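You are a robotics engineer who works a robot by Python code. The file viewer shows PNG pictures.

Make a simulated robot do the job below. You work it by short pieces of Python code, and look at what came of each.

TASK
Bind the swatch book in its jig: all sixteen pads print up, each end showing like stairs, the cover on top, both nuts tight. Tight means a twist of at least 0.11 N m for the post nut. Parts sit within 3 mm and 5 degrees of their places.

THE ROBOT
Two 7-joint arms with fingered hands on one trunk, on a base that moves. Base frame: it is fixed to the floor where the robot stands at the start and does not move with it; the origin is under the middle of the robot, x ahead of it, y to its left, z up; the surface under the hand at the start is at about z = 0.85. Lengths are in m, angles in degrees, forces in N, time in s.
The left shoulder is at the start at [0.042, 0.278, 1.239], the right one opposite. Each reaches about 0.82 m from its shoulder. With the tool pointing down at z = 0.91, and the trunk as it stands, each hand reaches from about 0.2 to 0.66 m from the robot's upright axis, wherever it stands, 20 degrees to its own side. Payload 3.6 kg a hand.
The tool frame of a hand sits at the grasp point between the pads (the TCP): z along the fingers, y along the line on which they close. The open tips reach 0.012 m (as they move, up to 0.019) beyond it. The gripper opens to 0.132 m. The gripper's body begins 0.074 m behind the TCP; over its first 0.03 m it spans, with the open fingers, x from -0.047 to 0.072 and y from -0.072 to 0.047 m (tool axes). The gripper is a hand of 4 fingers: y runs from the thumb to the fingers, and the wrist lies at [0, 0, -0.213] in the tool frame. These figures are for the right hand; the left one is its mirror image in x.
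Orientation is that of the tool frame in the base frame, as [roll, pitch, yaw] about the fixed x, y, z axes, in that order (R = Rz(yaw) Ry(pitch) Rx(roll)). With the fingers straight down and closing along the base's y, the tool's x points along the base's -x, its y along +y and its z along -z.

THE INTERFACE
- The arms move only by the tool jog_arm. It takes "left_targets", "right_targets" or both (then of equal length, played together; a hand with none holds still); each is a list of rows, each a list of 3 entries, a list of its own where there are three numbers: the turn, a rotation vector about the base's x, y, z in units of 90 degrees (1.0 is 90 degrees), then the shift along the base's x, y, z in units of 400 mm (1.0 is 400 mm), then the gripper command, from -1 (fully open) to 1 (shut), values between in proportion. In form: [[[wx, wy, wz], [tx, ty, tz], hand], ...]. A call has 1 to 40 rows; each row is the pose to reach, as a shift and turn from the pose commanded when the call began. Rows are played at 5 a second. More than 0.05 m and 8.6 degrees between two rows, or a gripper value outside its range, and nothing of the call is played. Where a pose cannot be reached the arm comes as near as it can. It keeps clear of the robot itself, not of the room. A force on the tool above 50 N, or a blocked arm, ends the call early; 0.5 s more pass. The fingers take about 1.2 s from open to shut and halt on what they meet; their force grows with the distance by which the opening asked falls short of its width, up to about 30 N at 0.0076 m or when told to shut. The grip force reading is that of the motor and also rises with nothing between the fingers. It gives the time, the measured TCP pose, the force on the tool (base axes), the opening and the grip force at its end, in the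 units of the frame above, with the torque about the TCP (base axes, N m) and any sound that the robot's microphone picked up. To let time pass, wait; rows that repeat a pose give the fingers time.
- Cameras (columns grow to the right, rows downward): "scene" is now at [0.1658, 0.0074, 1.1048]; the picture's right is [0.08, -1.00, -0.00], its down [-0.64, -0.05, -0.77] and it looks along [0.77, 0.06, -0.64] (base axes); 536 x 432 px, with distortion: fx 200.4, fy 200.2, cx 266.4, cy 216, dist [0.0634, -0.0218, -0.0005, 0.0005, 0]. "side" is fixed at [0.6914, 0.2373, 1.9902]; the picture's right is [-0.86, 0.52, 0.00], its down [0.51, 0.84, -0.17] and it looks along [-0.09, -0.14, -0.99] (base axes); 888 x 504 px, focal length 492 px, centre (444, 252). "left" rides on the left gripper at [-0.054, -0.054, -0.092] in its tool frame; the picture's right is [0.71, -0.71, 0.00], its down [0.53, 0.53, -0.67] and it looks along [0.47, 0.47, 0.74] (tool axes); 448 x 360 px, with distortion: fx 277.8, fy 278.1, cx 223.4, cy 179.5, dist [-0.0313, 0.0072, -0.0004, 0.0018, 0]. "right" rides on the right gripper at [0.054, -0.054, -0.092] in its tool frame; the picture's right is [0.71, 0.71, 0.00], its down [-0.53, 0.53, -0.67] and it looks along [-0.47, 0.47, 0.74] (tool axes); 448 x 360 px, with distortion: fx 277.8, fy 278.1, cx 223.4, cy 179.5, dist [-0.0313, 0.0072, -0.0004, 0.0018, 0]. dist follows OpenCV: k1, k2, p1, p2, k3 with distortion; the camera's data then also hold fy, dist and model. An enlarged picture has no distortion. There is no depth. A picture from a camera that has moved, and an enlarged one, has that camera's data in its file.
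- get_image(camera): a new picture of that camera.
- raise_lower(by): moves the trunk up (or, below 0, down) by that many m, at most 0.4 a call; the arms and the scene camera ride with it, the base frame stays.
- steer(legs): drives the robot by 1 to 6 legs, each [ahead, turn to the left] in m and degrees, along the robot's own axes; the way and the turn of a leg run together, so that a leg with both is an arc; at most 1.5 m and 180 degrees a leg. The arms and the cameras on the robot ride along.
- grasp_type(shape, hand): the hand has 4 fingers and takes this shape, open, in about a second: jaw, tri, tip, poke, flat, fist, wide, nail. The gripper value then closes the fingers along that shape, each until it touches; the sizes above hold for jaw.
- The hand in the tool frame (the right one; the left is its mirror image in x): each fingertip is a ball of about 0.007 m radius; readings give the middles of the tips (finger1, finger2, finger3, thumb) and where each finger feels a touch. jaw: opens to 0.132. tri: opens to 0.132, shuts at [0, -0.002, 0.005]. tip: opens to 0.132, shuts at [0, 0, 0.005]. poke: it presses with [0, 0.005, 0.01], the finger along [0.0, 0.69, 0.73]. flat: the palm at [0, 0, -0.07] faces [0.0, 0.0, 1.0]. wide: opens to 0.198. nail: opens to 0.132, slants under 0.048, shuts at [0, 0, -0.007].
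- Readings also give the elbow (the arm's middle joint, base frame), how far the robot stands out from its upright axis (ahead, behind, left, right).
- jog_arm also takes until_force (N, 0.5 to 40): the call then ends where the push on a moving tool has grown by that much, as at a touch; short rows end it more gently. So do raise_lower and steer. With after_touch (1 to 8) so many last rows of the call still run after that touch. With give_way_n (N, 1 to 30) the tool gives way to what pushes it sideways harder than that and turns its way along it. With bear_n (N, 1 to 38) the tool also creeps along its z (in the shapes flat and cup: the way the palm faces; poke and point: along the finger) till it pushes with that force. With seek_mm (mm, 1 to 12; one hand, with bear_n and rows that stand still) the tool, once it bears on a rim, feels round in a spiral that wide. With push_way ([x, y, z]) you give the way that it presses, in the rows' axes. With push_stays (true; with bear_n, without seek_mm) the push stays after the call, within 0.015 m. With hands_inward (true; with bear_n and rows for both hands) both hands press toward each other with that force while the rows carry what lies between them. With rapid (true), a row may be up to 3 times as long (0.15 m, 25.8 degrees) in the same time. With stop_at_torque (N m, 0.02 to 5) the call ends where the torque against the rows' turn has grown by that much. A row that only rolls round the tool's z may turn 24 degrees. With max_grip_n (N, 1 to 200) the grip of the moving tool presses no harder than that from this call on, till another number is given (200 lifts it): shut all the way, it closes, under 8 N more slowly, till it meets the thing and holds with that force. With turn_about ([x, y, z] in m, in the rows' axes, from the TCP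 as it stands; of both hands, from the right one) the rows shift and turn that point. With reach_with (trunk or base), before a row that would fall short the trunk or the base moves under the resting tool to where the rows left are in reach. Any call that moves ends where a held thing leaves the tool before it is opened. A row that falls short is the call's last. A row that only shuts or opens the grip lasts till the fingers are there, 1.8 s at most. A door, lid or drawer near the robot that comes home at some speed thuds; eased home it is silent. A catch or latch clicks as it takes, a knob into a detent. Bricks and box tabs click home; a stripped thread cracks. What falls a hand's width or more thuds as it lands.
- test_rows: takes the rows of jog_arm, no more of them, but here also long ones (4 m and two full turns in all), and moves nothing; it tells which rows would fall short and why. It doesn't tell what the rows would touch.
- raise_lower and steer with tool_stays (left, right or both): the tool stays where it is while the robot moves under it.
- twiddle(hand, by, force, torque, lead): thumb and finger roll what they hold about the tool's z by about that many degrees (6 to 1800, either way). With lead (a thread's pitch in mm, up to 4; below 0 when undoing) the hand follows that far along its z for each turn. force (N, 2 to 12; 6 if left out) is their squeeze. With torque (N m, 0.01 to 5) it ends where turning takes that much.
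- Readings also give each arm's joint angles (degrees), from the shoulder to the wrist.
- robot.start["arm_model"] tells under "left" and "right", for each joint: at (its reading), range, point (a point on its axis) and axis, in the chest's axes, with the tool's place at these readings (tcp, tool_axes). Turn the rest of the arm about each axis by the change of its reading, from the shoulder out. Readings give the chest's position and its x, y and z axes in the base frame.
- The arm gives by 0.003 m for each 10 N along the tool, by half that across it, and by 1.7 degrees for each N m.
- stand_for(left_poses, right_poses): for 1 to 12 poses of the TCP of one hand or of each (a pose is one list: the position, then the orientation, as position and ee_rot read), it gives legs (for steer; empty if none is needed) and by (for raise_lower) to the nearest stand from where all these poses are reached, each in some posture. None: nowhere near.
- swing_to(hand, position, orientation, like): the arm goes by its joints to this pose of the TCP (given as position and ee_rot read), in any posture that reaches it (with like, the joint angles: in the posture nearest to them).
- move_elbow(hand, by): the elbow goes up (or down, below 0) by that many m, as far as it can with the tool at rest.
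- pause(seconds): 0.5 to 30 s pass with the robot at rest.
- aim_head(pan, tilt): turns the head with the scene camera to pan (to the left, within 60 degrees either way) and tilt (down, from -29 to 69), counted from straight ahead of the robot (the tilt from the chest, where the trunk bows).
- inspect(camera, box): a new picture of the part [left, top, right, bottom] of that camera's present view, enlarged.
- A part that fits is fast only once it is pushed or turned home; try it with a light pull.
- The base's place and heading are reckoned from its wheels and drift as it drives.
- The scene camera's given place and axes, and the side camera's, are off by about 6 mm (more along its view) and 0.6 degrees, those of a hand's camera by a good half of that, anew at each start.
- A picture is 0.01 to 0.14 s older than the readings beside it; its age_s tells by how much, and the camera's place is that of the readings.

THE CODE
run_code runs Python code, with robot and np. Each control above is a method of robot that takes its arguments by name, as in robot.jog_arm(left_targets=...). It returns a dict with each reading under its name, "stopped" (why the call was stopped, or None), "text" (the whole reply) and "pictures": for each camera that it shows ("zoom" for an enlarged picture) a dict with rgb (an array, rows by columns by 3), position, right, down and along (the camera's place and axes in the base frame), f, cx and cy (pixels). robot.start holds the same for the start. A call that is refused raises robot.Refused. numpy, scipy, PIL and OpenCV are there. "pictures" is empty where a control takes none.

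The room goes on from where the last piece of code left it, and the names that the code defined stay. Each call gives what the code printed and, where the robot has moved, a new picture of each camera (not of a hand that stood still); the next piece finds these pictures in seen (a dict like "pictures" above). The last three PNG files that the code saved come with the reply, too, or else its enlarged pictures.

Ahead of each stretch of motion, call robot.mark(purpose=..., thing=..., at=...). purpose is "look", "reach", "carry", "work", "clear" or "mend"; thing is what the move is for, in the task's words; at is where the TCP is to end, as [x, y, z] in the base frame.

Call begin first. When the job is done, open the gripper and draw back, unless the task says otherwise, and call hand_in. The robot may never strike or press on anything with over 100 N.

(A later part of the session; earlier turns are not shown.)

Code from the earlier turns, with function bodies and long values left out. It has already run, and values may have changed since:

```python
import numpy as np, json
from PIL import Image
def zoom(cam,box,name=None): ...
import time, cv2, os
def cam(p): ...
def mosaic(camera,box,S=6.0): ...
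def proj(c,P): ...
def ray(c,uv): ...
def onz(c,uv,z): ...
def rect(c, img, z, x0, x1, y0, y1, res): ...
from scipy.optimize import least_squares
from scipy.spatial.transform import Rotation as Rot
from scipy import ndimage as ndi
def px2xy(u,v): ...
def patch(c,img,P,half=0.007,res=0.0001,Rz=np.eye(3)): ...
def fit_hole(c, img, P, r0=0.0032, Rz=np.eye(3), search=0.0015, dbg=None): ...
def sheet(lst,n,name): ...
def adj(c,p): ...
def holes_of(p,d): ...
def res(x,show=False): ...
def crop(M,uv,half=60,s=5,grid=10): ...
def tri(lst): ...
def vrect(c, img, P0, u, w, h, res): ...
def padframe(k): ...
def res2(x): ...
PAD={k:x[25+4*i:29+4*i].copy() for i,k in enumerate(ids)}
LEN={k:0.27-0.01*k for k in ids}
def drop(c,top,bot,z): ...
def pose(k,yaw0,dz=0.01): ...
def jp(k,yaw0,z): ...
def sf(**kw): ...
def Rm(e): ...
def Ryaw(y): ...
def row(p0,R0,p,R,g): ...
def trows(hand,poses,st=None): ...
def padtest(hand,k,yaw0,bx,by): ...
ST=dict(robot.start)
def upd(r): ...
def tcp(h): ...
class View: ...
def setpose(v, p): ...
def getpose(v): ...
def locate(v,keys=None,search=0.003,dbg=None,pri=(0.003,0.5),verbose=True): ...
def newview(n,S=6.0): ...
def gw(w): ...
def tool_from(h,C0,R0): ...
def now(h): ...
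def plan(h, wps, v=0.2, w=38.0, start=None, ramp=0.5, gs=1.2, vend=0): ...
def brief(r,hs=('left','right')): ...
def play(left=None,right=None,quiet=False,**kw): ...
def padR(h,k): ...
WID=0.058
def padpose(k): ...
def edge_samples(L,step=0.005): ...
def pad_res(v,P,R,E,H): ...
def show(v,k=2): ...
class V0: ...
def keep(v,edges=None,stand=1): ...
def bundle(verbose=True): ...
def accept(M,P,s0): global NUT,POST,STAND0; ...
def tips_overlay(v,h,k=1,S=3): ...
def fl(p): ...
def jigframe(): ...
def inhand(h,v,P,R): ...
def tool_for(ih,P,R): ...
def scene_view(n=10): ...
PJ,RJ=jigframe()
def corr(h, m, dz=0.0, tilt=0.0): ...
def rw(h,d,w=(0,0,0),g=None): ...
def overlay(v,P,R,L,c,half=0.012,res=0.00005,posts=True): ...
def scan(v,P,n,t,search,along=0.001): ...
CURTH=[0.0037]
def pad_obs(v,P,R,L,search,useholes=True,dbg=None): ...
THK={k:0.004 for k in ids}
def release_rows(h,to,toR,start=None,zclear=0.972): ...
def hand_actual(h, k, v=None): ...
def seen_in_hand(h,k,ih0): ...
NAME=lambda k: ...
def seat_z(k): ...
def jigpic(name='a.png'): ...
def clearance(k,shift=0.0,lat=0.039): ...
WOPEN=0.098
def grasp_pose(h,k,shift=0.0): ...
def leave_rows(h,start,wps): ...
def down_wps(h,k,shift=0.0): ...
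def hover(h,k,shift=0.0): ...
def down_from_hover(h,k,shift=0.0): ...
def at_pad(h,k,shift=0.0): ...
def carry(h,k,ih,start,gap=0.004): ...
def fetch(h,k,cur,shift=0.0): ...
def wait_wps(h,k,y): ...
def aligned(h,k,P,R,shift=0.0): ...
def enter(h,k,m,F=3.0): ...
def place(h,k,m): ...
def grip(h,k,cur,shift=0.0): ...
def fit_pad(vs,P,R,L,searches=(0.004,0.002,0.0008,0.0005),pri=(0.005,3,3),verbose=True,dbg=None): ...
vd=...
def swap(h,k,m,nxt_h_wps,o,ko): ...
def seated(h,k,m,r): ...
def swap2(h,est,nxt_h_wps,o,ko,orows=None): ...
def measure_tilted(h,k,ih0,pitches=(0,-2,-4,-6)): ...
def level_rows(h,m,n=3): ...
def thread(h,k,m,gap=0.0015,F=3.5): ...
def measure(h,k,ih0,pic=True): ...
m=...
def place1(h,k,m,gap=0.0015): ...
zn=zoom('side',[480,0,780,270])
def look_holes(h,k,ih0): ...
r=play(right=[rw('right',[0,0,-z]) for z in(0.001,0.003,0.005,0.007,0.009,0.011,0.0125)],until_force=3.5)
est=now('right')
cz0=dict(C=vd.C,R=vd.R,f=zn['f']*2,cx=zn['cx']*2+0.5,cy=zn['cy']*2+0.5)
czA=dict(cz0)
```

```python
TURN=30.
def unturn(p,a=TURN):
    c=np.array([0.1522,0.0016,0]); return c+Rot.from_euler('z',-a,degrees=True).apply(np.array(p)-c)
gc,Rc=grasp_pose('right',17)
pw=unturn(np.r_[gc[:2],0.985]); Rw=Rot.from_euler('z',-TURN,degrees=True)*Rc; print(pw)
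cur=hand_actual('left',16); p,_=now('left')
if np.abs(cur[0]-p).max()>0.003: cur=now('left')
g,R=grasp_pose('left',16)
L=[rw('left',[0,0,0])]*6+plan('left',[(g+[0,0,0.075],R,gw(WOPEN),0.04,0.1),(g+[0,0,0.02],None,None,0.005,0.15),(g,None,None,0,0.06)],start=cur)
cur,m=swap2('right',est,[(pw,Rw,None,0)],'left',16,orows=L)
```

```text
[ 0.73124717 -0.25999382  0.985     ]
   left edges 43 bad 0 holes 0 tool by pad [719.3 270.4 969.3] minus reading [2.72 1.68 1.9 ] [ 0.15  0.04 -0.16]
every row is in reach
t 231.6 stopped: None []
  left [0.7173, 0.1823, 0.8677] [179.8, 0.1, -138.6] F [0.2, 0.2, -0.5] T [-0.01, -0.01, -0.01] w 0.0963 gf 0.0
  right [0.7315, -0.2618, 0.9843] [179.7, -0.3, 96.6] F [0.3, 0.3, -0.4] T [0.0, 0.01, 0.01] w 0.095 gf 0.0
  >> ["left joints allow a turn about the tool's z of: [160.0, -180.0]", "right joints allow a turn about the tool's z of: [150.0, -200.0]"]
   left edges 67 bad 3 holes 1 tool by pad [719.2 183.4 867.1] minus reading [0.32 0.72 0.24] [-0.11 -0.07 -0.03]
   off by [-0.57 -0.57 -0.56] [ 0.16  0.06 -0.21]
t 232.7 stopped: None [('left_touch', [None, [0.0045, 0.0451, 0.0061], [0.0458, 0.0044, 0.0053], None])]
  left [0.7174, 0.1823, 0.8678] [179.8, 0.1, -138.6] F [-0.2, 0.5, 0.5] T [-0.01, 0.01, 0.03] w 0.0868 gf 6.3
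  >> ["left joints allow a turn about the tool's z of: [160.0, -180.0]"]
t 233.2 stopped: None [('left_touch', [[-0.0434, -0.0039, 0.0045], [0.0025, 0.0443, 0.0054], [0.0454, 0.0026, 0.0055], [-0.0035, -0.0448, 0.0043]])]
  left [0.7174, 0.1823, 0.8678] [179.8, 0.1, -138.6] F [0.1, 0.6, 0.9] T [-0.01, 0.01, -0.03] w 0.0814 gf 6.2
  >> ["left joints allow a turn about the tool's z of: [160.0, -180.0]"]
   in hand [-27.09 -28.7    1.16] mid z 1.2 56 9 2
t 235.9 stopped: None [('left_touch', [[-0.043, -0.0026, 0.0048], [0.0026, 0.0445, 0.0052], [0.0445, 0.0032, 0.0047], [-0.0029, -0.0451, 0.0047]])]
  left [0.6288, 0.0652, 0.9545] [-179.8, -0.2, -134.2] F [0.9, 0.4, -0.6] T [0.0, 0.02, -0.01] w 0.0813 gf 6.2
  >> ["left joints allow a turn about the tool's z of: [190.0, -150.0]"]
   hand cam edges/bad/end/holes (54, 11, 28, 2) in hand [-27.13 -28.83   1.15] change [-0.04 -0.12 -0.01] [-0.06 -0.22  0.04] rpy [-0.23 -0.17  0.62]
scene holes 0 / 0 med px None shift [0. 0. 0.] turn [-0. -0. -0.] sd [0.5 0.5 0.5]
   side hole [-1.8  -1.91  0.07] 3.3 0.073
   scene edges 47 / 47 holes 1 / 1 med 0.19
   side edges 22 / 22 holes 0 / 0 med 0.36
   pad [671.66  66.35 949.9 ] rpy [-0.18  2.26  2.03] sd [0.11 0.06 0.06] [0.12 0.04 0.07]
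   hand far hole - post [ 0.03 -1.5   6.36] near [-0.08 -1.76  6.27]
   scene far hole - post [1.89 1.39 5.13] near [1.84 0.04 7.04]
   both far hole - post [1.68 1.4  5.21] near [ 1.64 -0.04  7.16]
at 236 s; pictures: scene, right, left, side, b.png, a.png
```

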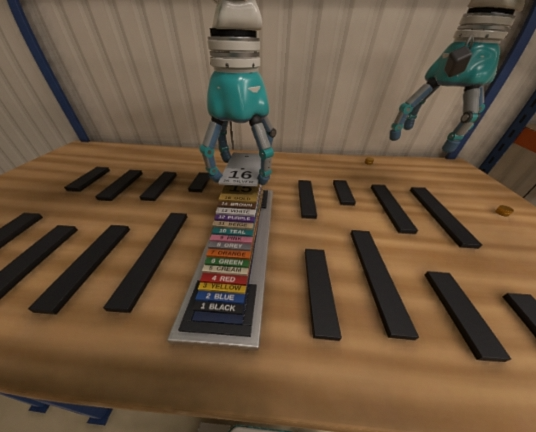

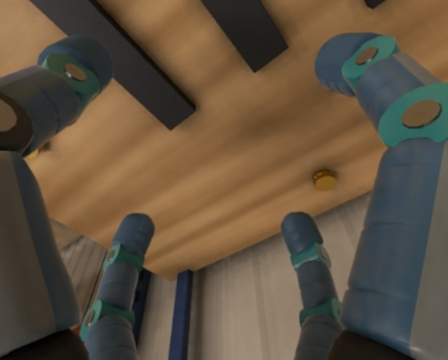

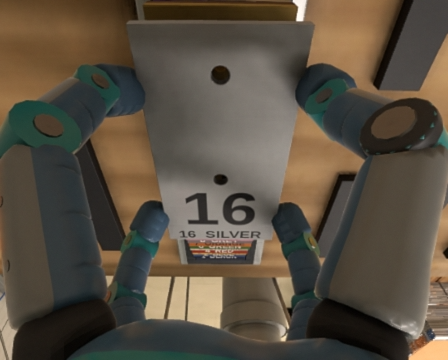

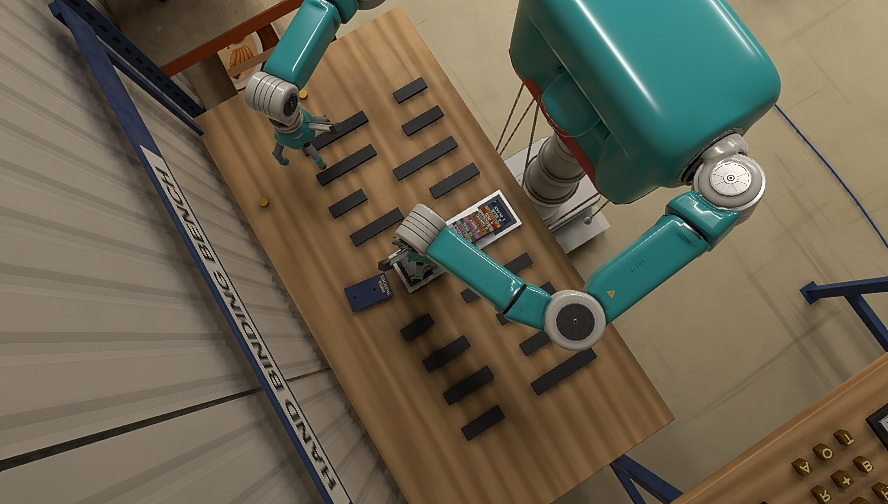

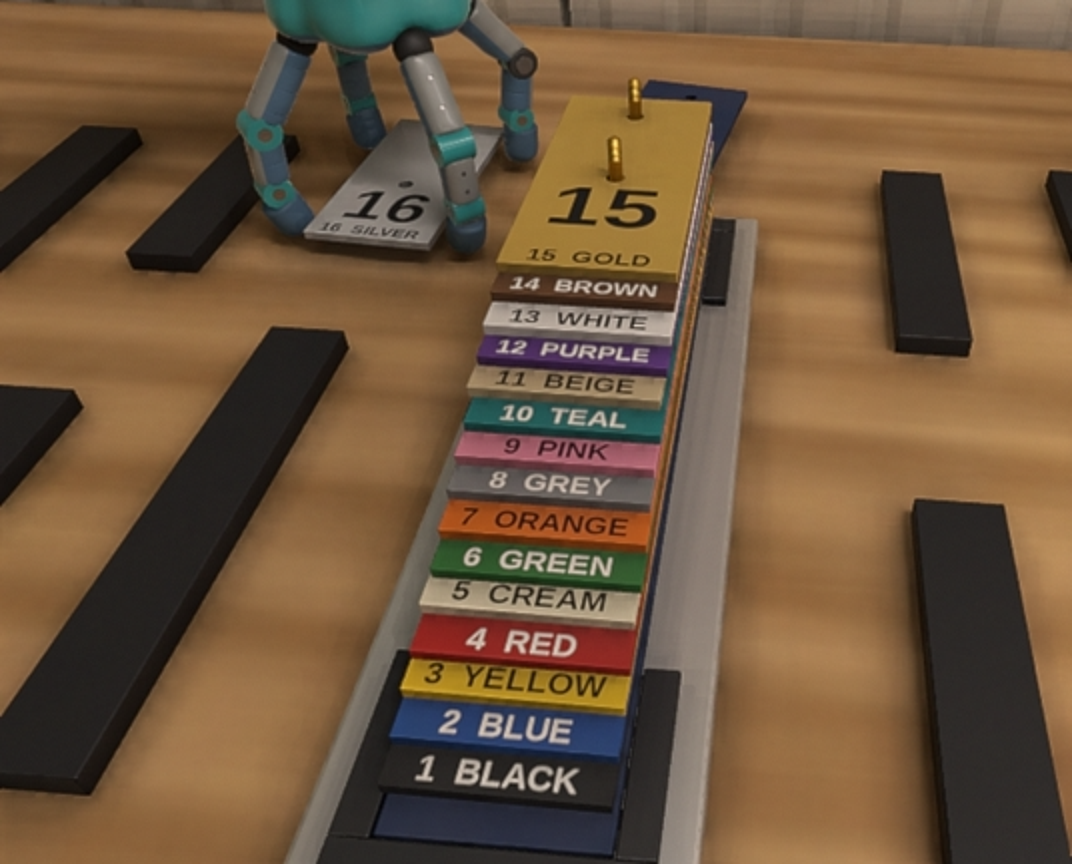

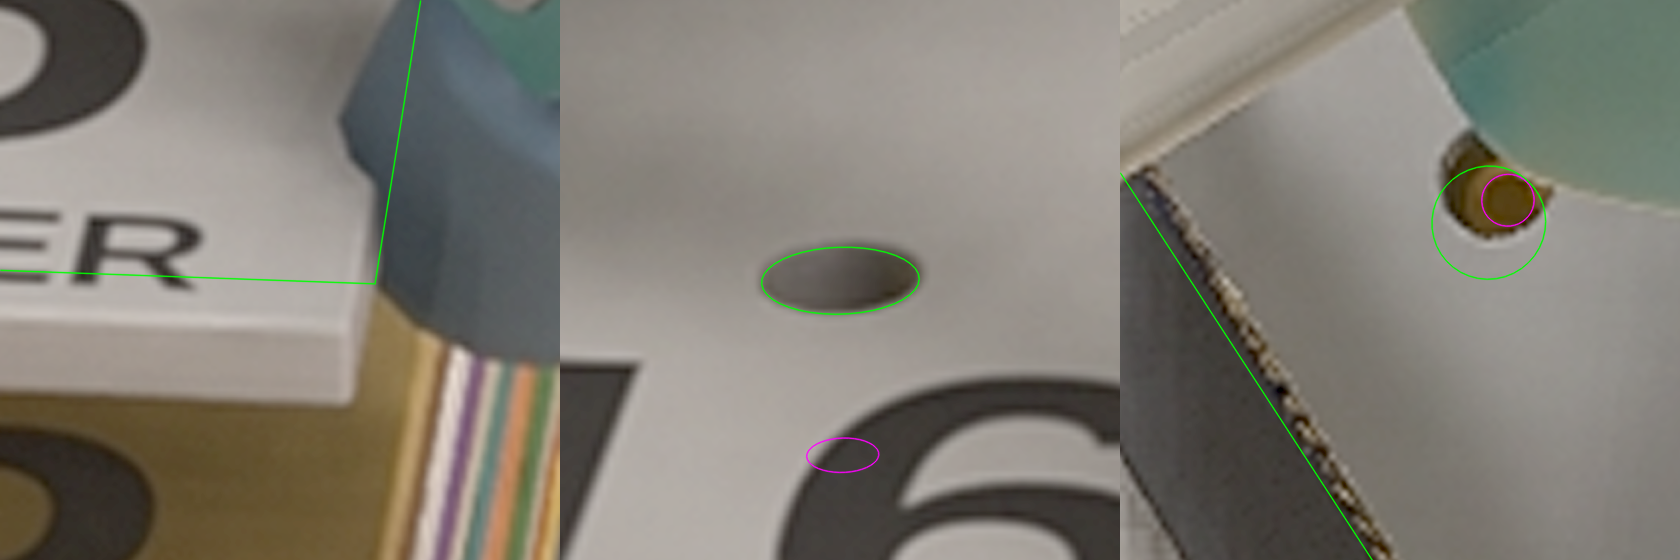

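```python
def measure_h(h,k,ih0,pic=True,vs=None,guess=None):
    ih,Ph,Rh,vh=seen_in_hand(h,k,ih0)
    vs=vs or newview('scene'); vd=newview('side'); P=Ph.copy() if guess is None else guess; R=Rh
    for it,s in enumerate((0.003,0.0015)):
        O=[]
        for v in(vs,vd):
            for mm in(np.zeros(3),np.array([-0.048,0,0])):
                o=v.hole(P+R@mm,R,s)
                good=bool(o) and abs(o['r']-0.00322)<0.0003 and o['e']<0.0001
                if o and it: print('   ',v.name,mm[0],((o['P']-P-R@mm)*1e3).round(2)[:2],round(o['r']*1e3,2),round(o['e']*1e3,3),good)
                if good: O.append((v,mm,o))
        f=lambda p:np.r_[np.concatenate([(v.norm(p+R@mm)[0]-o['n'])*o['f']/0.3 for v,mm,o in O]+[[]]),(p-Ph)/0.0015]
        P=least_squares(f,P,x_scale=0.001,loss='soft_l1').x
    print('   far hole - post',((P-POST['far'])*1e3).round(2),'near',((P-0.048*R[:,0]-POST['near'])*1e3).round(2),'res',(f(P)[:-3]*0.3).round(2))
    if pic: sheet([overlay(vs,P,R,LEN[k],c) for c in([0.016-LEN[k],-0.02,0],[-0.048,0,0],[0,0,0])]+[overlay(vd,P,R,LEN[k],[0.006,0,0],half=0.016)],4,'a.png')
    return dict(ih=ih,Ph=Ph,Rh=Rh,P=P,R=R,vh=vh,vs=vs)
m=measure_h('left',16,m['ih'])
```

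```text
hand cam edges/bad/end/holes (55, 9, 28, 2) in hand [-27.13 -28.83   1.15] change [ 0. -0.  0.] [-0.01 -0.01  0.01] rpy [-0.22 -0.17  0.61]
    scene 0.0 [-0.04 -0.04] 3.17 0.075 True
    scene -0.048 [ 0.03 -0.04] 3.28 0.063 True
    side 0.0 [-0.12  0.13] 3.26 0.075 True
    side -0.048 [ 1.69 -1.29] 3.17 0.11 False
   far hole - post [ 0.21 -0.08  8.14] near [ 0.1  -0.34  8.05] res [-0.11 -0.03 -0.14  0.09 -0.33 -0.29]
at 236 s; pictures: none, as the robot has not moved
```

```python
def place1(h,k,m,gap=0.0015):
    d,w,tp=corr(h,m); mid=m['P']-(LEN[k]/2-0.016)*m['R'][:,0]
    D=mid[2]-seat_z(k)-gap; n=int(np.ceil((D-0.0005)/0.002)); zs=np.linspace(0.0005,D,n+1)
    print('   step',(d*1e3).round(2),w.round(2),'down',round(D*1e3,1),'rows',len(zs))
    robot.mark(purpose='carry',thing=NAME(k),at=fl(tp-[0,0,D]))
    r=play(**{h:[rw(h,d-[0,0,z],w) for z in zs]},until_force=3.5)
    return seated(h,k,m,r),(tp-[0,0,D],now(h)[1])
ok,est=place1('left',16,m)
if ok:
    rest=np.array([0.60,0.26,1.02])
    robot.mark(purpose='clear',thing='pad 16',at=fl(rest))
    r=play(left=leave_rows('left',est,[(rest,None,None,0)]))
    jigpic('b.png')
```

```text
step [-0.15  0.29  0.  ] [ 0.  -0.  -0.3] down 20.5 rows 11
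t 238.6 stopped: None [('left_touch', [[-0.044, -0.003, 0.0045], [0.003, 0.0441, 0.0055], [0.045, 0.0028, 0.0049], [-0.0029, -0.0454, 0.0045]])]
  left [0.6298, 0.0653, 0.9335] [-179.9, -0.2, -134.2] F [-1.2, 0.2, 1.0] T [-0.01, 0.0, -0.03] w 0.0814 gf 6.2
  >> ["left joints allow a turn about the tool's z of: [190.0, -160.0]"]
   gap mm 2.2 True
t 242.4 stopped: None []
  left [0.5988, 0.261, 1.0203] [-179.8, -0.2, -134.7] F [0.5, 0.4, 0.8] T [-0.04, 0.0, 0.0] w 0.0951 gf 0.0
  >> ["left joints allow a turn about the tool's z of: [180.0, -160.0]"]
at 242 s; pictures: scene, left, side, b.png
```

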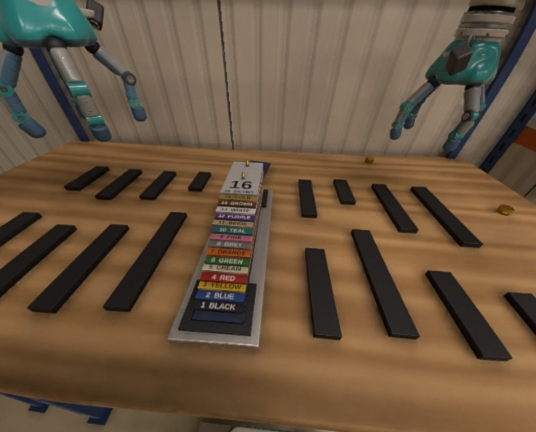

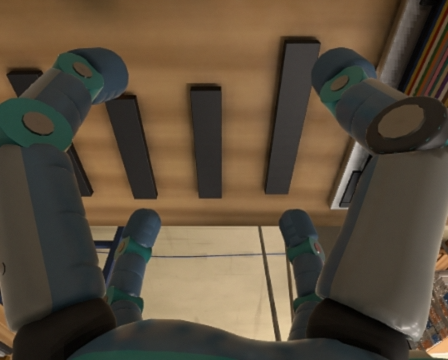

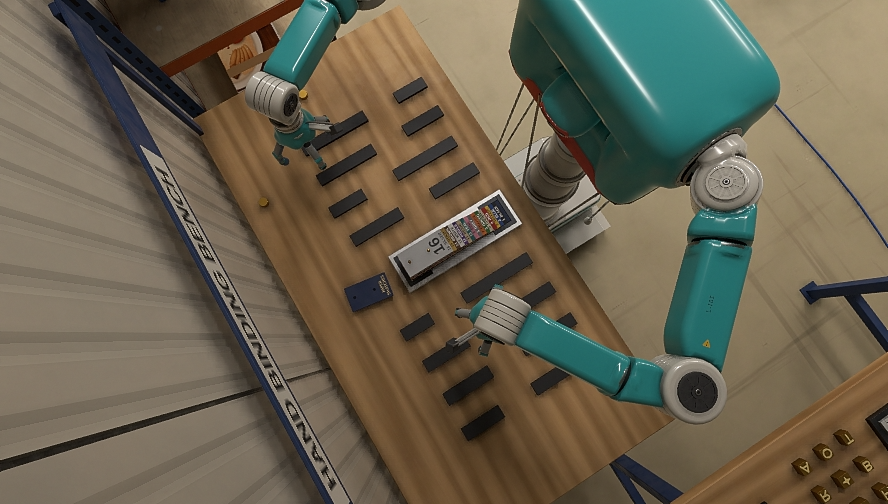

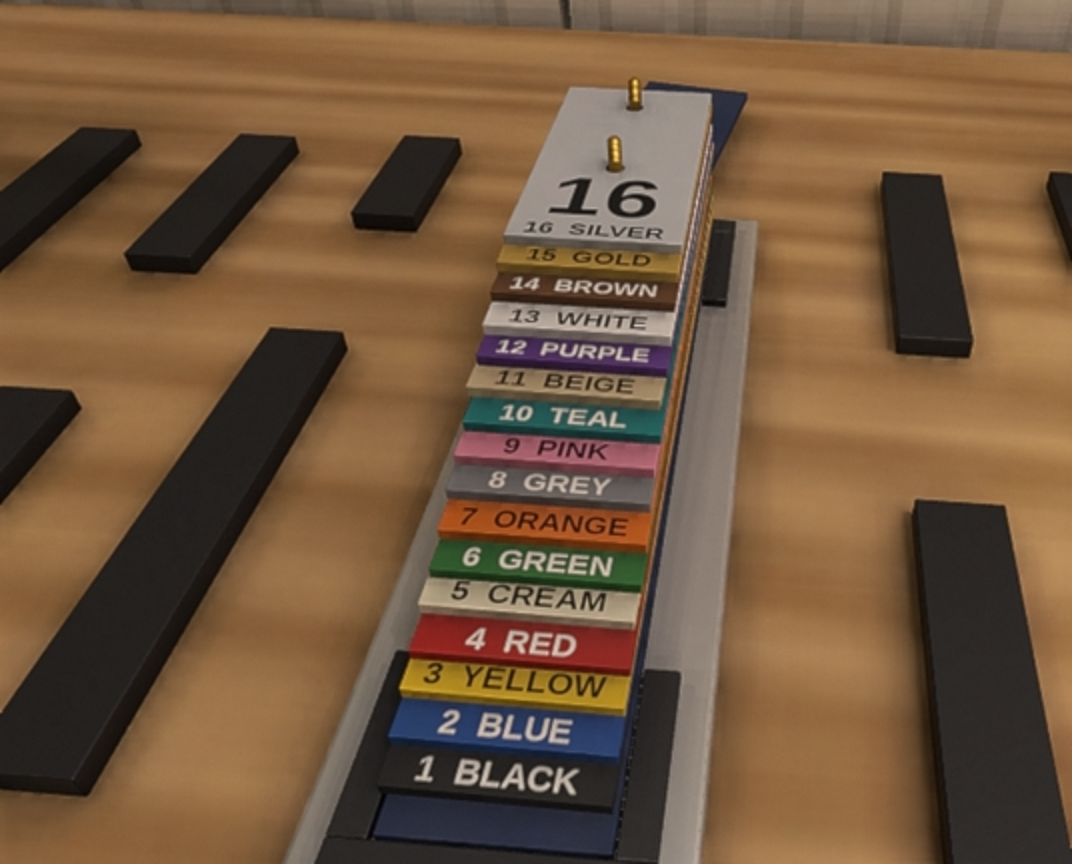

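```python
vd=newview('side'); vs=newview('scene')
# tails of the pads, from the scene camera: left and right end of each tail face at mid height
print('pad: sideways offset of the tail (mm)')
for k in range(1,17):
    c=np.r_[(PJ+RJ@np.array([0.016-LEN[k],0,0]))[:2],seat_z(k)-0.002]; o=[]
    for sg in(1,-1):
        s=scan(vs,c+sg*0.029*RJ[:,1],sg*RJ[:,1],np.array([0,0,1.]),0.004,along=0.0007)
        o.append(sg*max(s[0],key=lambda q:q[1])[0]*1e3 if s and s[0] else np.nan)
    print(k,np.round(o,1),end=' | ')
print()
Mside2=mosaic('side',[240,50,640,470],S=3); c2=dict(cam(Mside2),C=vd.C,R=vd.R)
im=rect(c2,Mside2['rgb'],0.8615,0.30,0.95,-0.5,0.5,0.0006); Image.fromarray(im).save('a.png')
```

```text
pad: sideways offset of the tail (mm)
1 [ 1.2 -1.9] | 2 [0.5 0.7] | 3 [0.1 0.6] | 4 [ 0.8 -0. ] | 5 [0.3 0.7] | 6 [ 0.2 -1.4] | 7 [ 0.3 -2. ] | 8 [ 0.1 -2.6] | 9 [ 0.2 -3.2] | 10 [-0.2 -3.8] | 11 [0.8 0.9] | 12 [ 0.1 -3. ] | 13 [ 0.2 -0. ] | 14 [-0.4 -0.7] | 15 [-0.2 -0.5] | 16 [-0.3 -1.3] |
at 242 s; pictures: a.png
```

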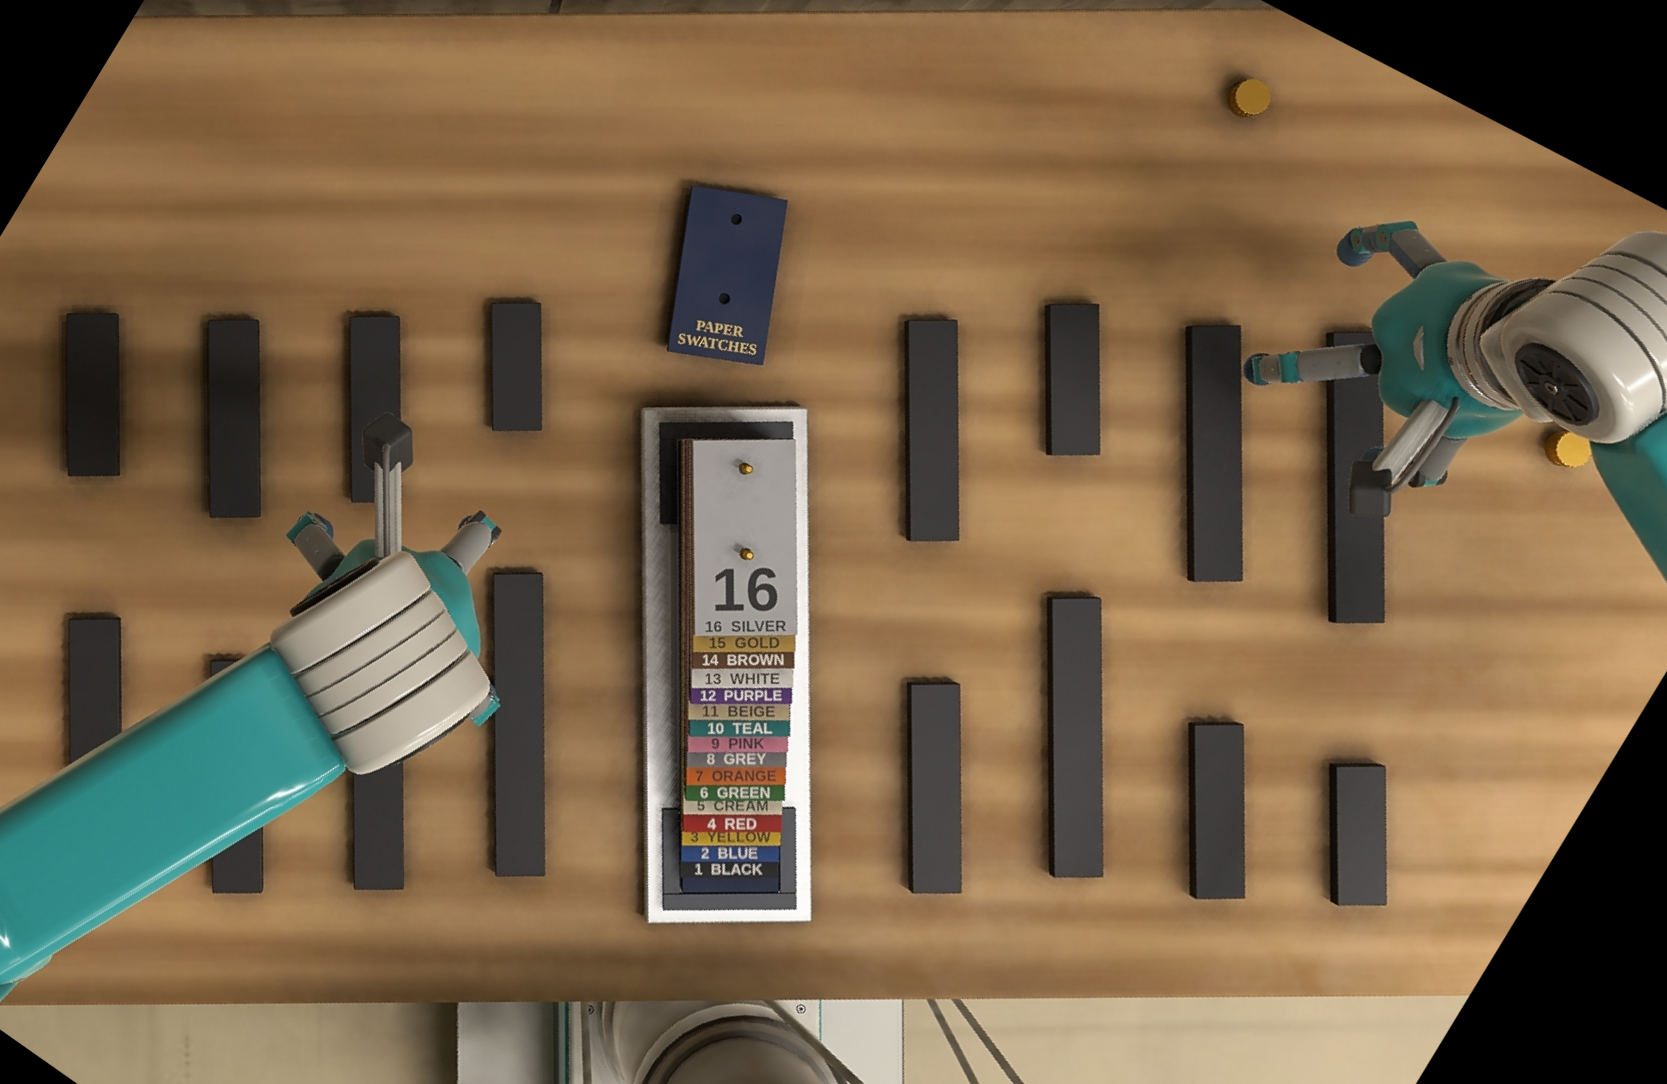

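```python
def edge_samples(L,step=0.005):
    out=[]
    for a in np.arange(0.013,0.016-L+0.002,-step):
        out+= [(np.array([a,WID/2,0]),np.array([0,1.,0])),(np.array([a,-WID/2,0]),np.array([0,-1.,0]))]
    for b in np.linspace(-WID/2+0.003,WID/2-0.003,14):
        out+= [(np.array([0.016,b,0]),np.array([1.,0,0])),(np.array([0.016-L,b,0]),np.array([-1.,0,0]))]
    return out
class box_model:
    def __init__(s,W,th): s.W,s.th=W,th
    def __enter__(s):
        global WID; s.o=(WID,CURTH[0]); WID=s.W; CURTH[0]=s.th
    def __exit__(s,*a):
        global WID; WID,CURTH[0]=s.o
RIS={}
for nm,(ul,ur,vt,vb) in {'16':(492,542,303,430),'1':(495,544,573,876),'8':(908,958,320,541),'9':(911,961,683,893),'3':(1052,1102,598,877),'14':(1049,1099,304,455),'10':(209,259,320,517)}.items():
    L_=(vb-vt)*0.0006; P=np.array([0.95-vt*0.0006-0.016,0.5-(ul+ur)/2*0.0006,0.8615]); R=RJ.copy(); P[1]+=L_/2*0.005
    with box_model(0.030,0.008):
        for it in range(2):
            P,R=fit_pad([vd,vs],P,R,L_,searches=(0.0014,0.0007),pri=(0.001,0.05,0.2),verbose=False)
            ends=[[e for e in vd.last[0]+vd.lastbad if abs(e[0][0]-x_)<1e-6 and abs(e[1][0])<0.5] for x_ in(0.016,0.016-L_)]
            dl=[np.median(pad_res(vd,P,R,E,[])/np.array([e[4] for e in E]))/2950*1.13 for E in ends]
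    print(nm,(P*1e3).round(1),Rot.from_matrix(R).as_euler('xyz',degrees=True).round(2),round(L_*1e3,1),np.round(np.array(dl)*1e3,2),len(vd.last[0]),len(vd.lastbad),len(vs.last[0]),len(vs.lastbad))
    RIS[nm]=(P,R,L_)
def fit_disc(v,P,r0=0.0105,search=0.003,dbg=None):
    # top rim of a nut, in the level plane through P
    res=0.0001; half=r0+search+0.002; t=v.tile(P+np.array([[a,b,0] for a in(-half,half) for b in(-half,half)]))
    pa,W=patch(v.c(t),t['rgb'],P,half,res); pa=cv2.GaussianBlur(pa.astype(np.float32),(0,0),2.0); m_=(pa.shape[0]-1)/2
    gy,gx=np.gradient(pa,axis=(0,1)); th=np.linspace(0,2*np.pi,120,endpoint=False); s=int(search/res); o=np.arange(-s,s+1); OX,OY=np.meshgrid(o,o); best=None
    G=np.sqrt(np.sqrt((gx**2+gy**2).sum(-1)))
    for r_ in np.arange(r0-0.0004,r0+0.00041,0.0001):
        sc=ndi.map_coordinates(G,[m_+OY[...,None]+r_/res*np.sin(th),m_+OX[...,None]+r_/res*np.cos(th)],order=1).mean(-1); i=np.unravel_index(sc.argmax(),sc.shape)
        if best is None or sc[i]>best[0]: best=(sc[i],m_+OX[i],m_+OY[i],r_)
    _,cx,cy,r_=best
    if dbg is not None:
        d=pa.clip(0,255).astype(np.uint8).copy(); cv2.circle(d,(int(cx),int(cy)),int(round(r_/res)),(0,255,255),1,cv2.LINE_AA); dbg.append(cv2.resize(d,(400,400)))
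    Pw=P+np.array([-(cy-m_)*res,-(cx-m_)*res,0]); return Pw,r_,v.norm(Pw)[0]
dbg=[]; NUT={}
for nm,P in {'A':np.array([0.679,-0.442,0.8655]),'B':np.array([0.891,-0.251,0.8655])}.items():
    a=fit_disc(vd,P,dbg=dbg); b=fit_disc(vs,a[0],dbg=dbg)
    cc_=lambda v:dict(C=v.C,R=v.R,f=1,cx=0,cy=0)
    NUT[nm]=tri([(cc_(vd),a[2]),(cc_(vs),b[2])])[0]; print(nm,a[0].round(4),a[1],b[1],NUT[nm].round(4))
sheet(dbg,4,'a.png')
for by in(0,-0.05):
    U=lambda p,y:(unturn(p)-[0,0,by],Rot.from_euler('z',y-TURN,degrees=True)*Ryaw(0))
    for nm,ps in {'cover':[U(gc+[0,0,0.1],126.5),U(gc,126.5),U(gc+[0,0,0.1],126.5),U([0.636,0.065,0.972],135),U([0.636,0.065,0.937],135)],
       'nutB':[U(NUT['B']+[0,0,0.1],135),U(NUT['B']+[0,0,-0.006],135),U(NUT['B']+[0,0,0.1],135),U([0.67,0.065,0.97],135),U([0.67,0.065,0.945],135)],
       'nutA':[U(NUT['A']+[0,0,0.1],135),U(NUT['A']+[0,0,-0.006],135),U(NUT['A']+[0,0,0.1],135),U([0.622,0.065,0.97],135),U([0.622,0.065,0.945],135)]}.items():
        print(by,nm,trows('right',ps,ST)['text'].split('\n')[0][:200])
```

```text
16 [752.  190.5 861.2] [-0.06 -0.16  0.3 ] 76.2 [-0.07 -0.13] 58 0 47 20
1 [590.2 189.6 861. ] [-1.06  0.07  0.44] 181.8 [-0.09 -0.03] 100 0 102 41
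8 [741.9 -59.1 861.2] [ 0.03 -0.12  0.47] 132.6 [0.14 0.11] 84 3 98 3
9 [523.8 -60.8 860.9] [ 0.03 -0.34  0.54] 126.0 [-0.01  0.01] 81 0 93 15
3 [ 575.  -145.6  861.3] [ 2.69 -0.1   0.51] 167.4 [0.07 0.04] 127 0 100 41
14 [ 751.6 -143.9  861.3] [-0.13  0.45  0.31] 90.6 [0.18 0.06] 66 6 83 1
10 [741.8 360.2 861.5] [-0.6  -0.05  0.53] 118.2 [-0.09 -0.  ] 74 0 77 1
A [ 0.6806 -0.4413  0.8655] 0.0103 0.0103 [ 0.6806 -0.4418  0.8645]
B [ 0.8915 -0.2497  0.8655] 0.010499999999999999 0.010499999999999999 [ 0.8918 -0.2503  0.8641]
0 cover every row is in reach
0 nutB every row is in reach
0 nutA every row is in reach
-0.05 cover every row is in reach
-0.05 nutB every row is in reach
-0.05 nutA every row is in reach
at 242 s; pictures: scene, side, a.png
```

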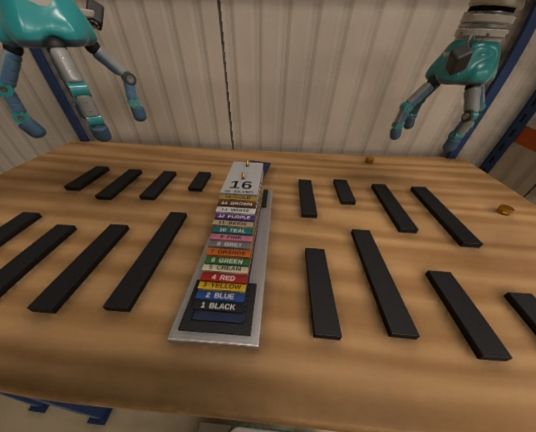

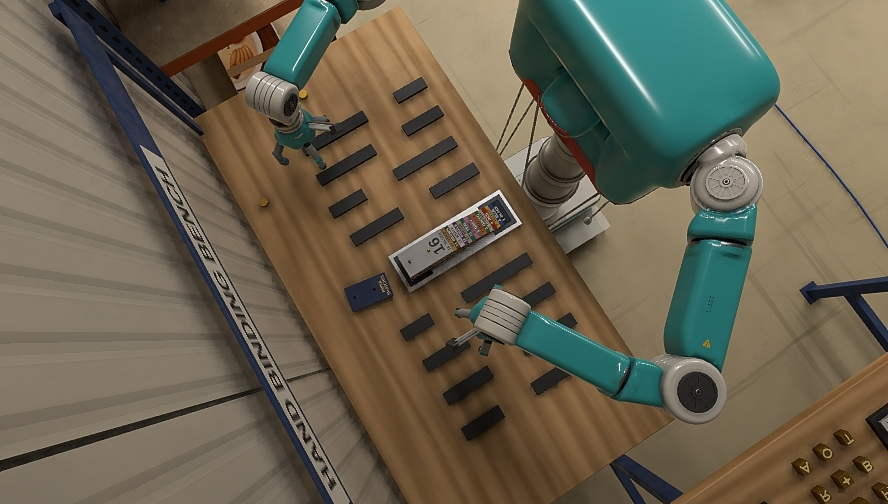

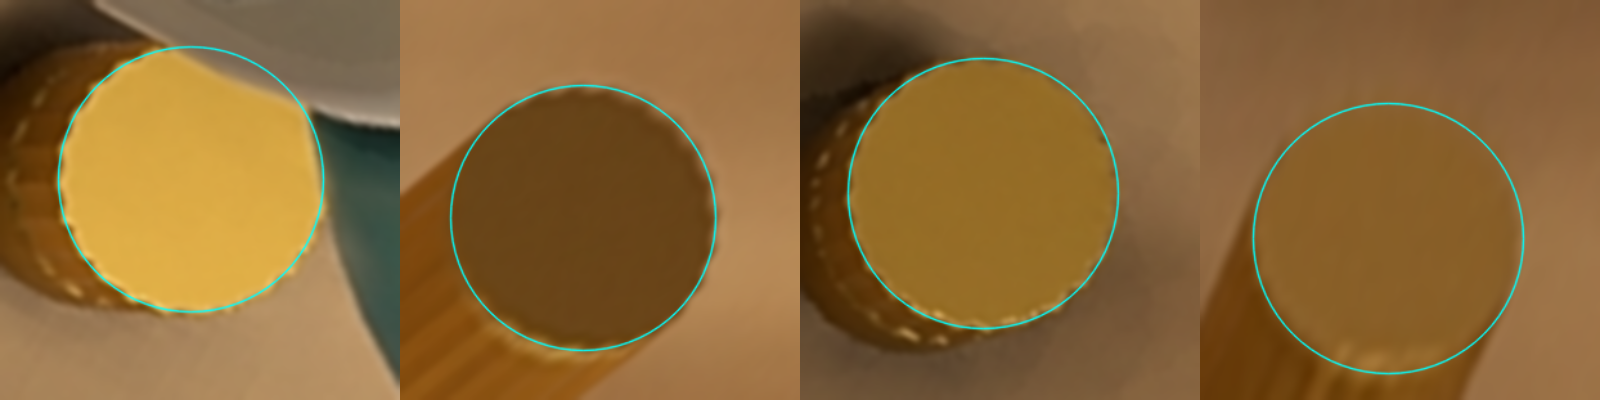

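```python
robot.mark(purpose='reach',thing='cover',at=fl(np.r_[gc[:2],0.985]))
r=upd(robot.steer(legs=[[0.0,30.0]])); print(r['text'])
```

```text
clock: 244.7
left_position: [0.4221, 0.4234, 1.0216]
left_ee_rot: [-179.7, 0.1, -104.8]
left_force: [1.0, 0.0, -0.4]
left_wrist_torque: [0.01, -0.03, -0.03]
left_grip_width: 0.0951
left_gripper_force: 0.0
left_shape: jaw
left_fingertips: [[-0.0551, -0.0006, 0.0057], [-0.0002, 0.0548, 0.004], [0.055, -0.0005, 0.0059], [0.0003, -0.0552, 0.0053]]
left_joint angles: [69.5, 61.6, -61.4, 106.7, -91.9, 91.9, 13.8]
left_elbow: [0.1492, 0.5371, 1.2255]
right_position: [0.795, 0.0391, 0.9846]
right_ee_rot: [179.8, -0.2, 126.5]
right_force: [0.3, 1.2, -0.6]
right_wrist_torque: [-0.02, -0.01, -0.03]
right_grip_width: 0.095
right_gripper_force: 0.0
right_shape: jaw
right_fingertips: [[0.0551, -0.0002, 0.0064], [-0.0005, 0.0558, 0.0057], [-0.0549, 0.0002, 0.005], [-0.0003, -0.0554, 0.0059]]
right_joint angles: [70.2, 40.7, -55.4, 64.7, 75.8, -94.2, 27.8]
right_elbow: [0.6427, -0.2122, 1.183]
trunk travel left (down, up): [-0.5, 0.176]
robot x, y, heading: [0.1601, -0.0258, 29.7]
stands out: [0.652, 0.25, 0.557, 0.475]
chest position: [0.1644, -0.0215, 1.2241]
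chest axes: [[0.8673, 0.4976, -0.0114], [-0.4977, 0.8674, 0.0], [0.0099, 0.0057, 0.9999]]
head pan, tilt: [4.7, 39.8]
at 245 s; pictures: scene, right, left, side
```

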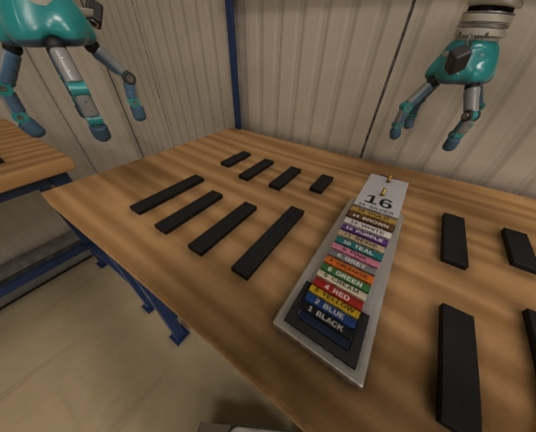

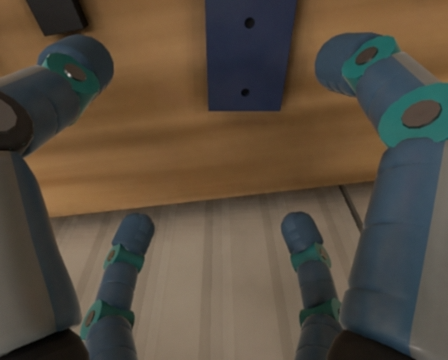

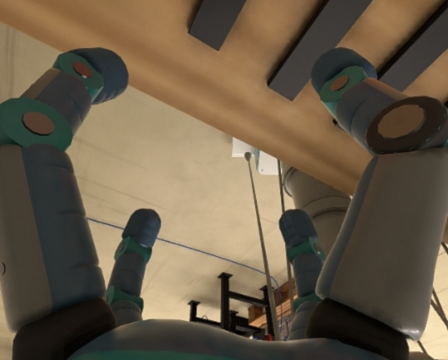

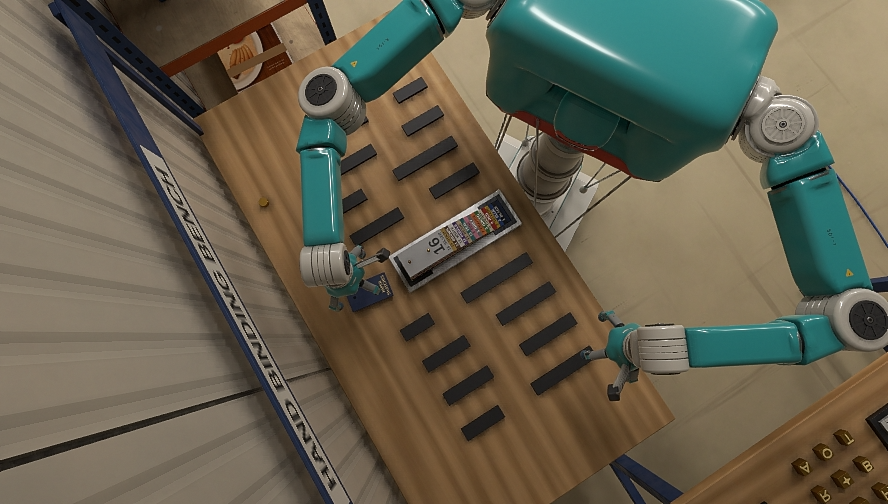

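```python
def locate_boxes(v,searches=(0.006,0.003,0.0014,0.0007),pri=(0.004,0.5),keys=None):
    p0=getpose(v); p=p0.copy()
    for s in searches:
        setpose(v,p); O=[]
        with box_model(0.030,0.008):
            for nm,(P,R,L_) in RIS.items():
                if keys and nm not in keys: continue
                Rl=Rot.from_euler('z',Rot.from_matrix(R).as_euler('xyz')[2]).as_matrix()
                O.append((P,Rl,pad_obs(v,P,Rl,L_,s,useholes=False)[0]))
        def f(q):
            setpose(v,q); return np.r_[np.concatenate([pad_res(v,P,R,E,[]) for P,R,E in O])/0.7,(q-p0)[:3]/pri[0],(q-p0)[3:]/np.radians(pri[1])]
        for fs in((20,6,2) if s>0.002 else (3,1.5)): so=least_squares(f,p,x_scale=0.001,loss='cauchy',f_scale=fs); p=so.x
    r=f(p)[:-6]*0.7
    print(v.name,'pts',len(r),'inl',(np.abs(r)<1).sum(),'med',np.median(np.abs(r)).round(2),'shift',(v.R0.T@(p-p0)[:3]*1e3).round(2),'turn',(-np.degrees(v.R0.T@(p-p0)[3:])).round(3))
    return v
vs=newview('scene'); Cb,Rb=vs.C.copy(),vs.R.copy(); locate_boxes(vs)
P16=PJ.copy(); P16[2]=seat_z(16)
sheet([overlay(vs,P16,RJ,LEN[16],c) for c in([-0.094,0.025,0],[-0.048,0,0.005],[0,0,0.005])],3,'a.png')
dR=Rot.from_matrix(vs.R.T@Rb).as_rotvec(); RBW=Rot.from_rotvec([0,0,dR[2]]); tBW=vs.C-RBW.apply(Cb); print(np.degrees(dR),tBW)
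```

```text
scene pts 503 inl 364 med 0.52 shift [ 0.11 -1.44  3.12] turn [0.074 0.402 0.456]
[0.07322066 0.4054974  0.45309437] [ 0.00063327 -0.00387175  0.00311962]
at 245 s; pictures: a.png
```

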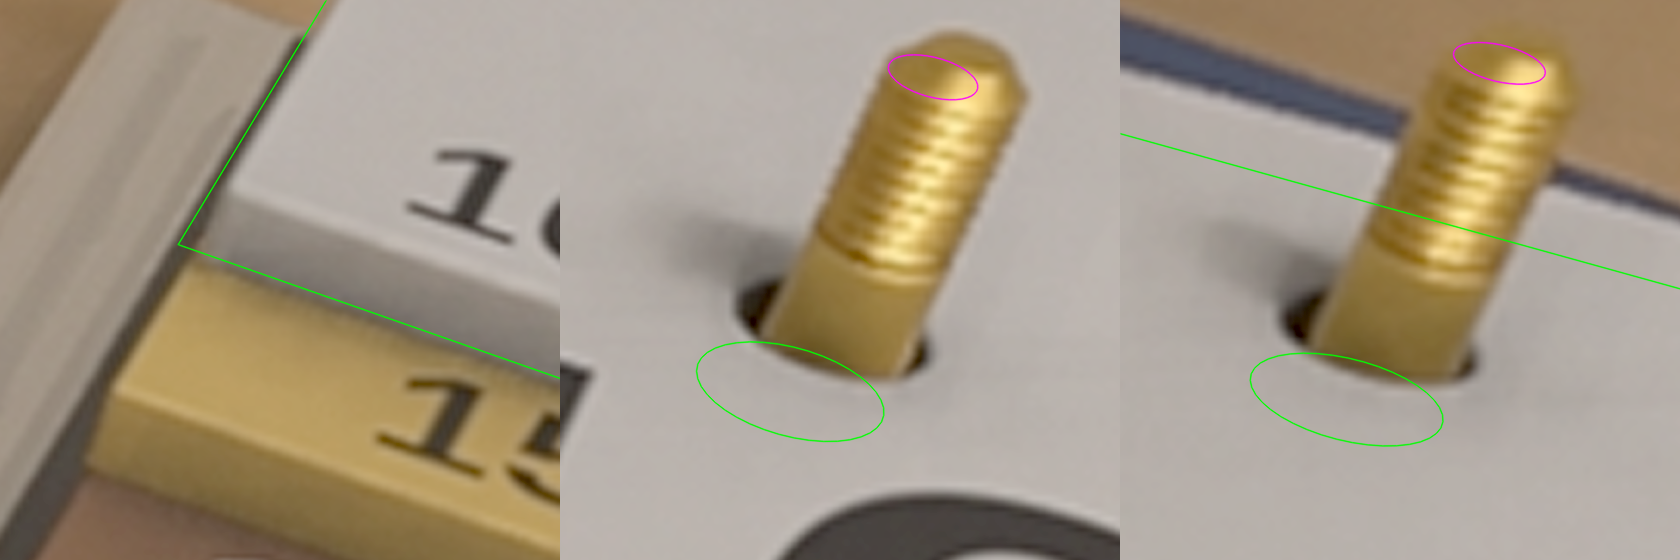

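```python
def post_axis(v,P0,zs=(-0.0025,-0.004,-0.0055,-0.007,-0.009)):
    # sideways offset of a post's two flanks from where they are expected, as seen by v
    d=P0-v.C; d[2]=0; d/=np.linalg.norm(d); n=np.array([-d[1],d[0],0]); o=[]
    for z in zs:
        e=[]
        for sg in(1,-1):
            s=scan(v,P0+[0,0,z]+sg*0.0025*n,sg*n,np.array([0,0,1.]),0.002,along=0.0006)
            if s and s[0]:
                gm=max(q[1] for q in s[0]); e.append(sg*max(q[0] for q in s[0] if q[1]>0.45*gm))
        if len(e)==2: o.append((np.mean(e),e[0]-e[1]))
    return np.round(np.median(o,0)*1e3,2)
def set3(v,q):
    Rz=Rot.from_euler('z',q[2]).as_matrix(); v.C=Cb+[q[0],q[1],q[3]]; v.R=Rb@Rz.T
q=np.zeros(4); q[2]=np.radians(0.3)
for s in(0.006,0.003,0.0014,0.0007):
    set3(vs,q); O=[]
    with box_model(0.030,0.008):
        for nm,(P,R,L_) in RIS.items():
            Rl=Rot.from_euler('z',np.radians(0.42)).as_matrix(); Pl_=np.r_[P[:2],0.8614]
            O.append((nm,Pl_,Rl,[e for e in pad_obs(vs,Pl_,Rl,L_,s,useholes=False)[0] if e[0][2]==0 and (vs.C-Pl_-Rl@e[0])@(Rl@np.cross(e[1],[0,0,1.]))<0]))
    def f(q):
        set3(vs,q); return np.r_[np.concatenate([pad_res(vs,P,R,E,[]) for nm,P,R,E in O])/0.7,q[3]/0.0001]
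    for fs in((20,6,2) if s>0.002 else (3,1.5)): q=least_squares(f,q,x_scale=0.001,loss='cauchy',f_scale=fs).x
r_=f(q); print(q*[1e3,1e3,57.3,1e3],len(r_),np.median(np.abs(r_))*0.7)
for nm,P,R,E in O: print(nm,len(E),np.median(pad_res(vs,P,R,E,[])).round(2) if E else None,end=' | ')
print(); print('posts sideways',post_axis(vs,POST['far']),post_axis(vs,POST['near']))
P16[2]=seat_z(16)+0.0016
sheet([overlay(vs,P16,RJ,LEN[16],c) for c in([-0.094,0.025,0],[-0.048,0,0.005],[0,0,0.005])],3,'a.png')
RBW=Rot.from_rotvec([0,0,q[2]]); tBW=vs.C-RBW.apply(Cb); print(tBW)
v=newview('right',4); v.C=RBW.apply(v.C)+tBW; v.R=v.R@RBW.as_matrix().T; CURTH[0]=THK[17]
P,R=fit_pad([v],*padpose(17),LEN[17],pri=(0.003,0.3,0.5)); print(PAD[17]*[1e3,1e3,1e3,57.3])
```

```text
[-1.59587756  0.35502922  0.26839926  0.19272389] 219 0.3658878143823526
16 29 -0.22 | 1 50 0.59 | 8 40 -0.09 | 9 37 0.33 | 3 2 -0.98 | 14 23 -0.52 | 10 37 -0.39 | 
posts sideways [-0.12 -0.22] [-0.21 -0.18]
[-0.00128996 -0.00108841  0.00019272]
   right edges 44 / 44 holes 2 / 2 med 0.14
   pad [816.32  58.34 864.02] rpy [-0.31 -0.21 -8.54] sd [0.04 0.02 0.11] [0.21 0.12 0.04]
[818.08628942  59.50639639 866.2196097   -8.57693371]
at 245 s; pictures: a.png
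```

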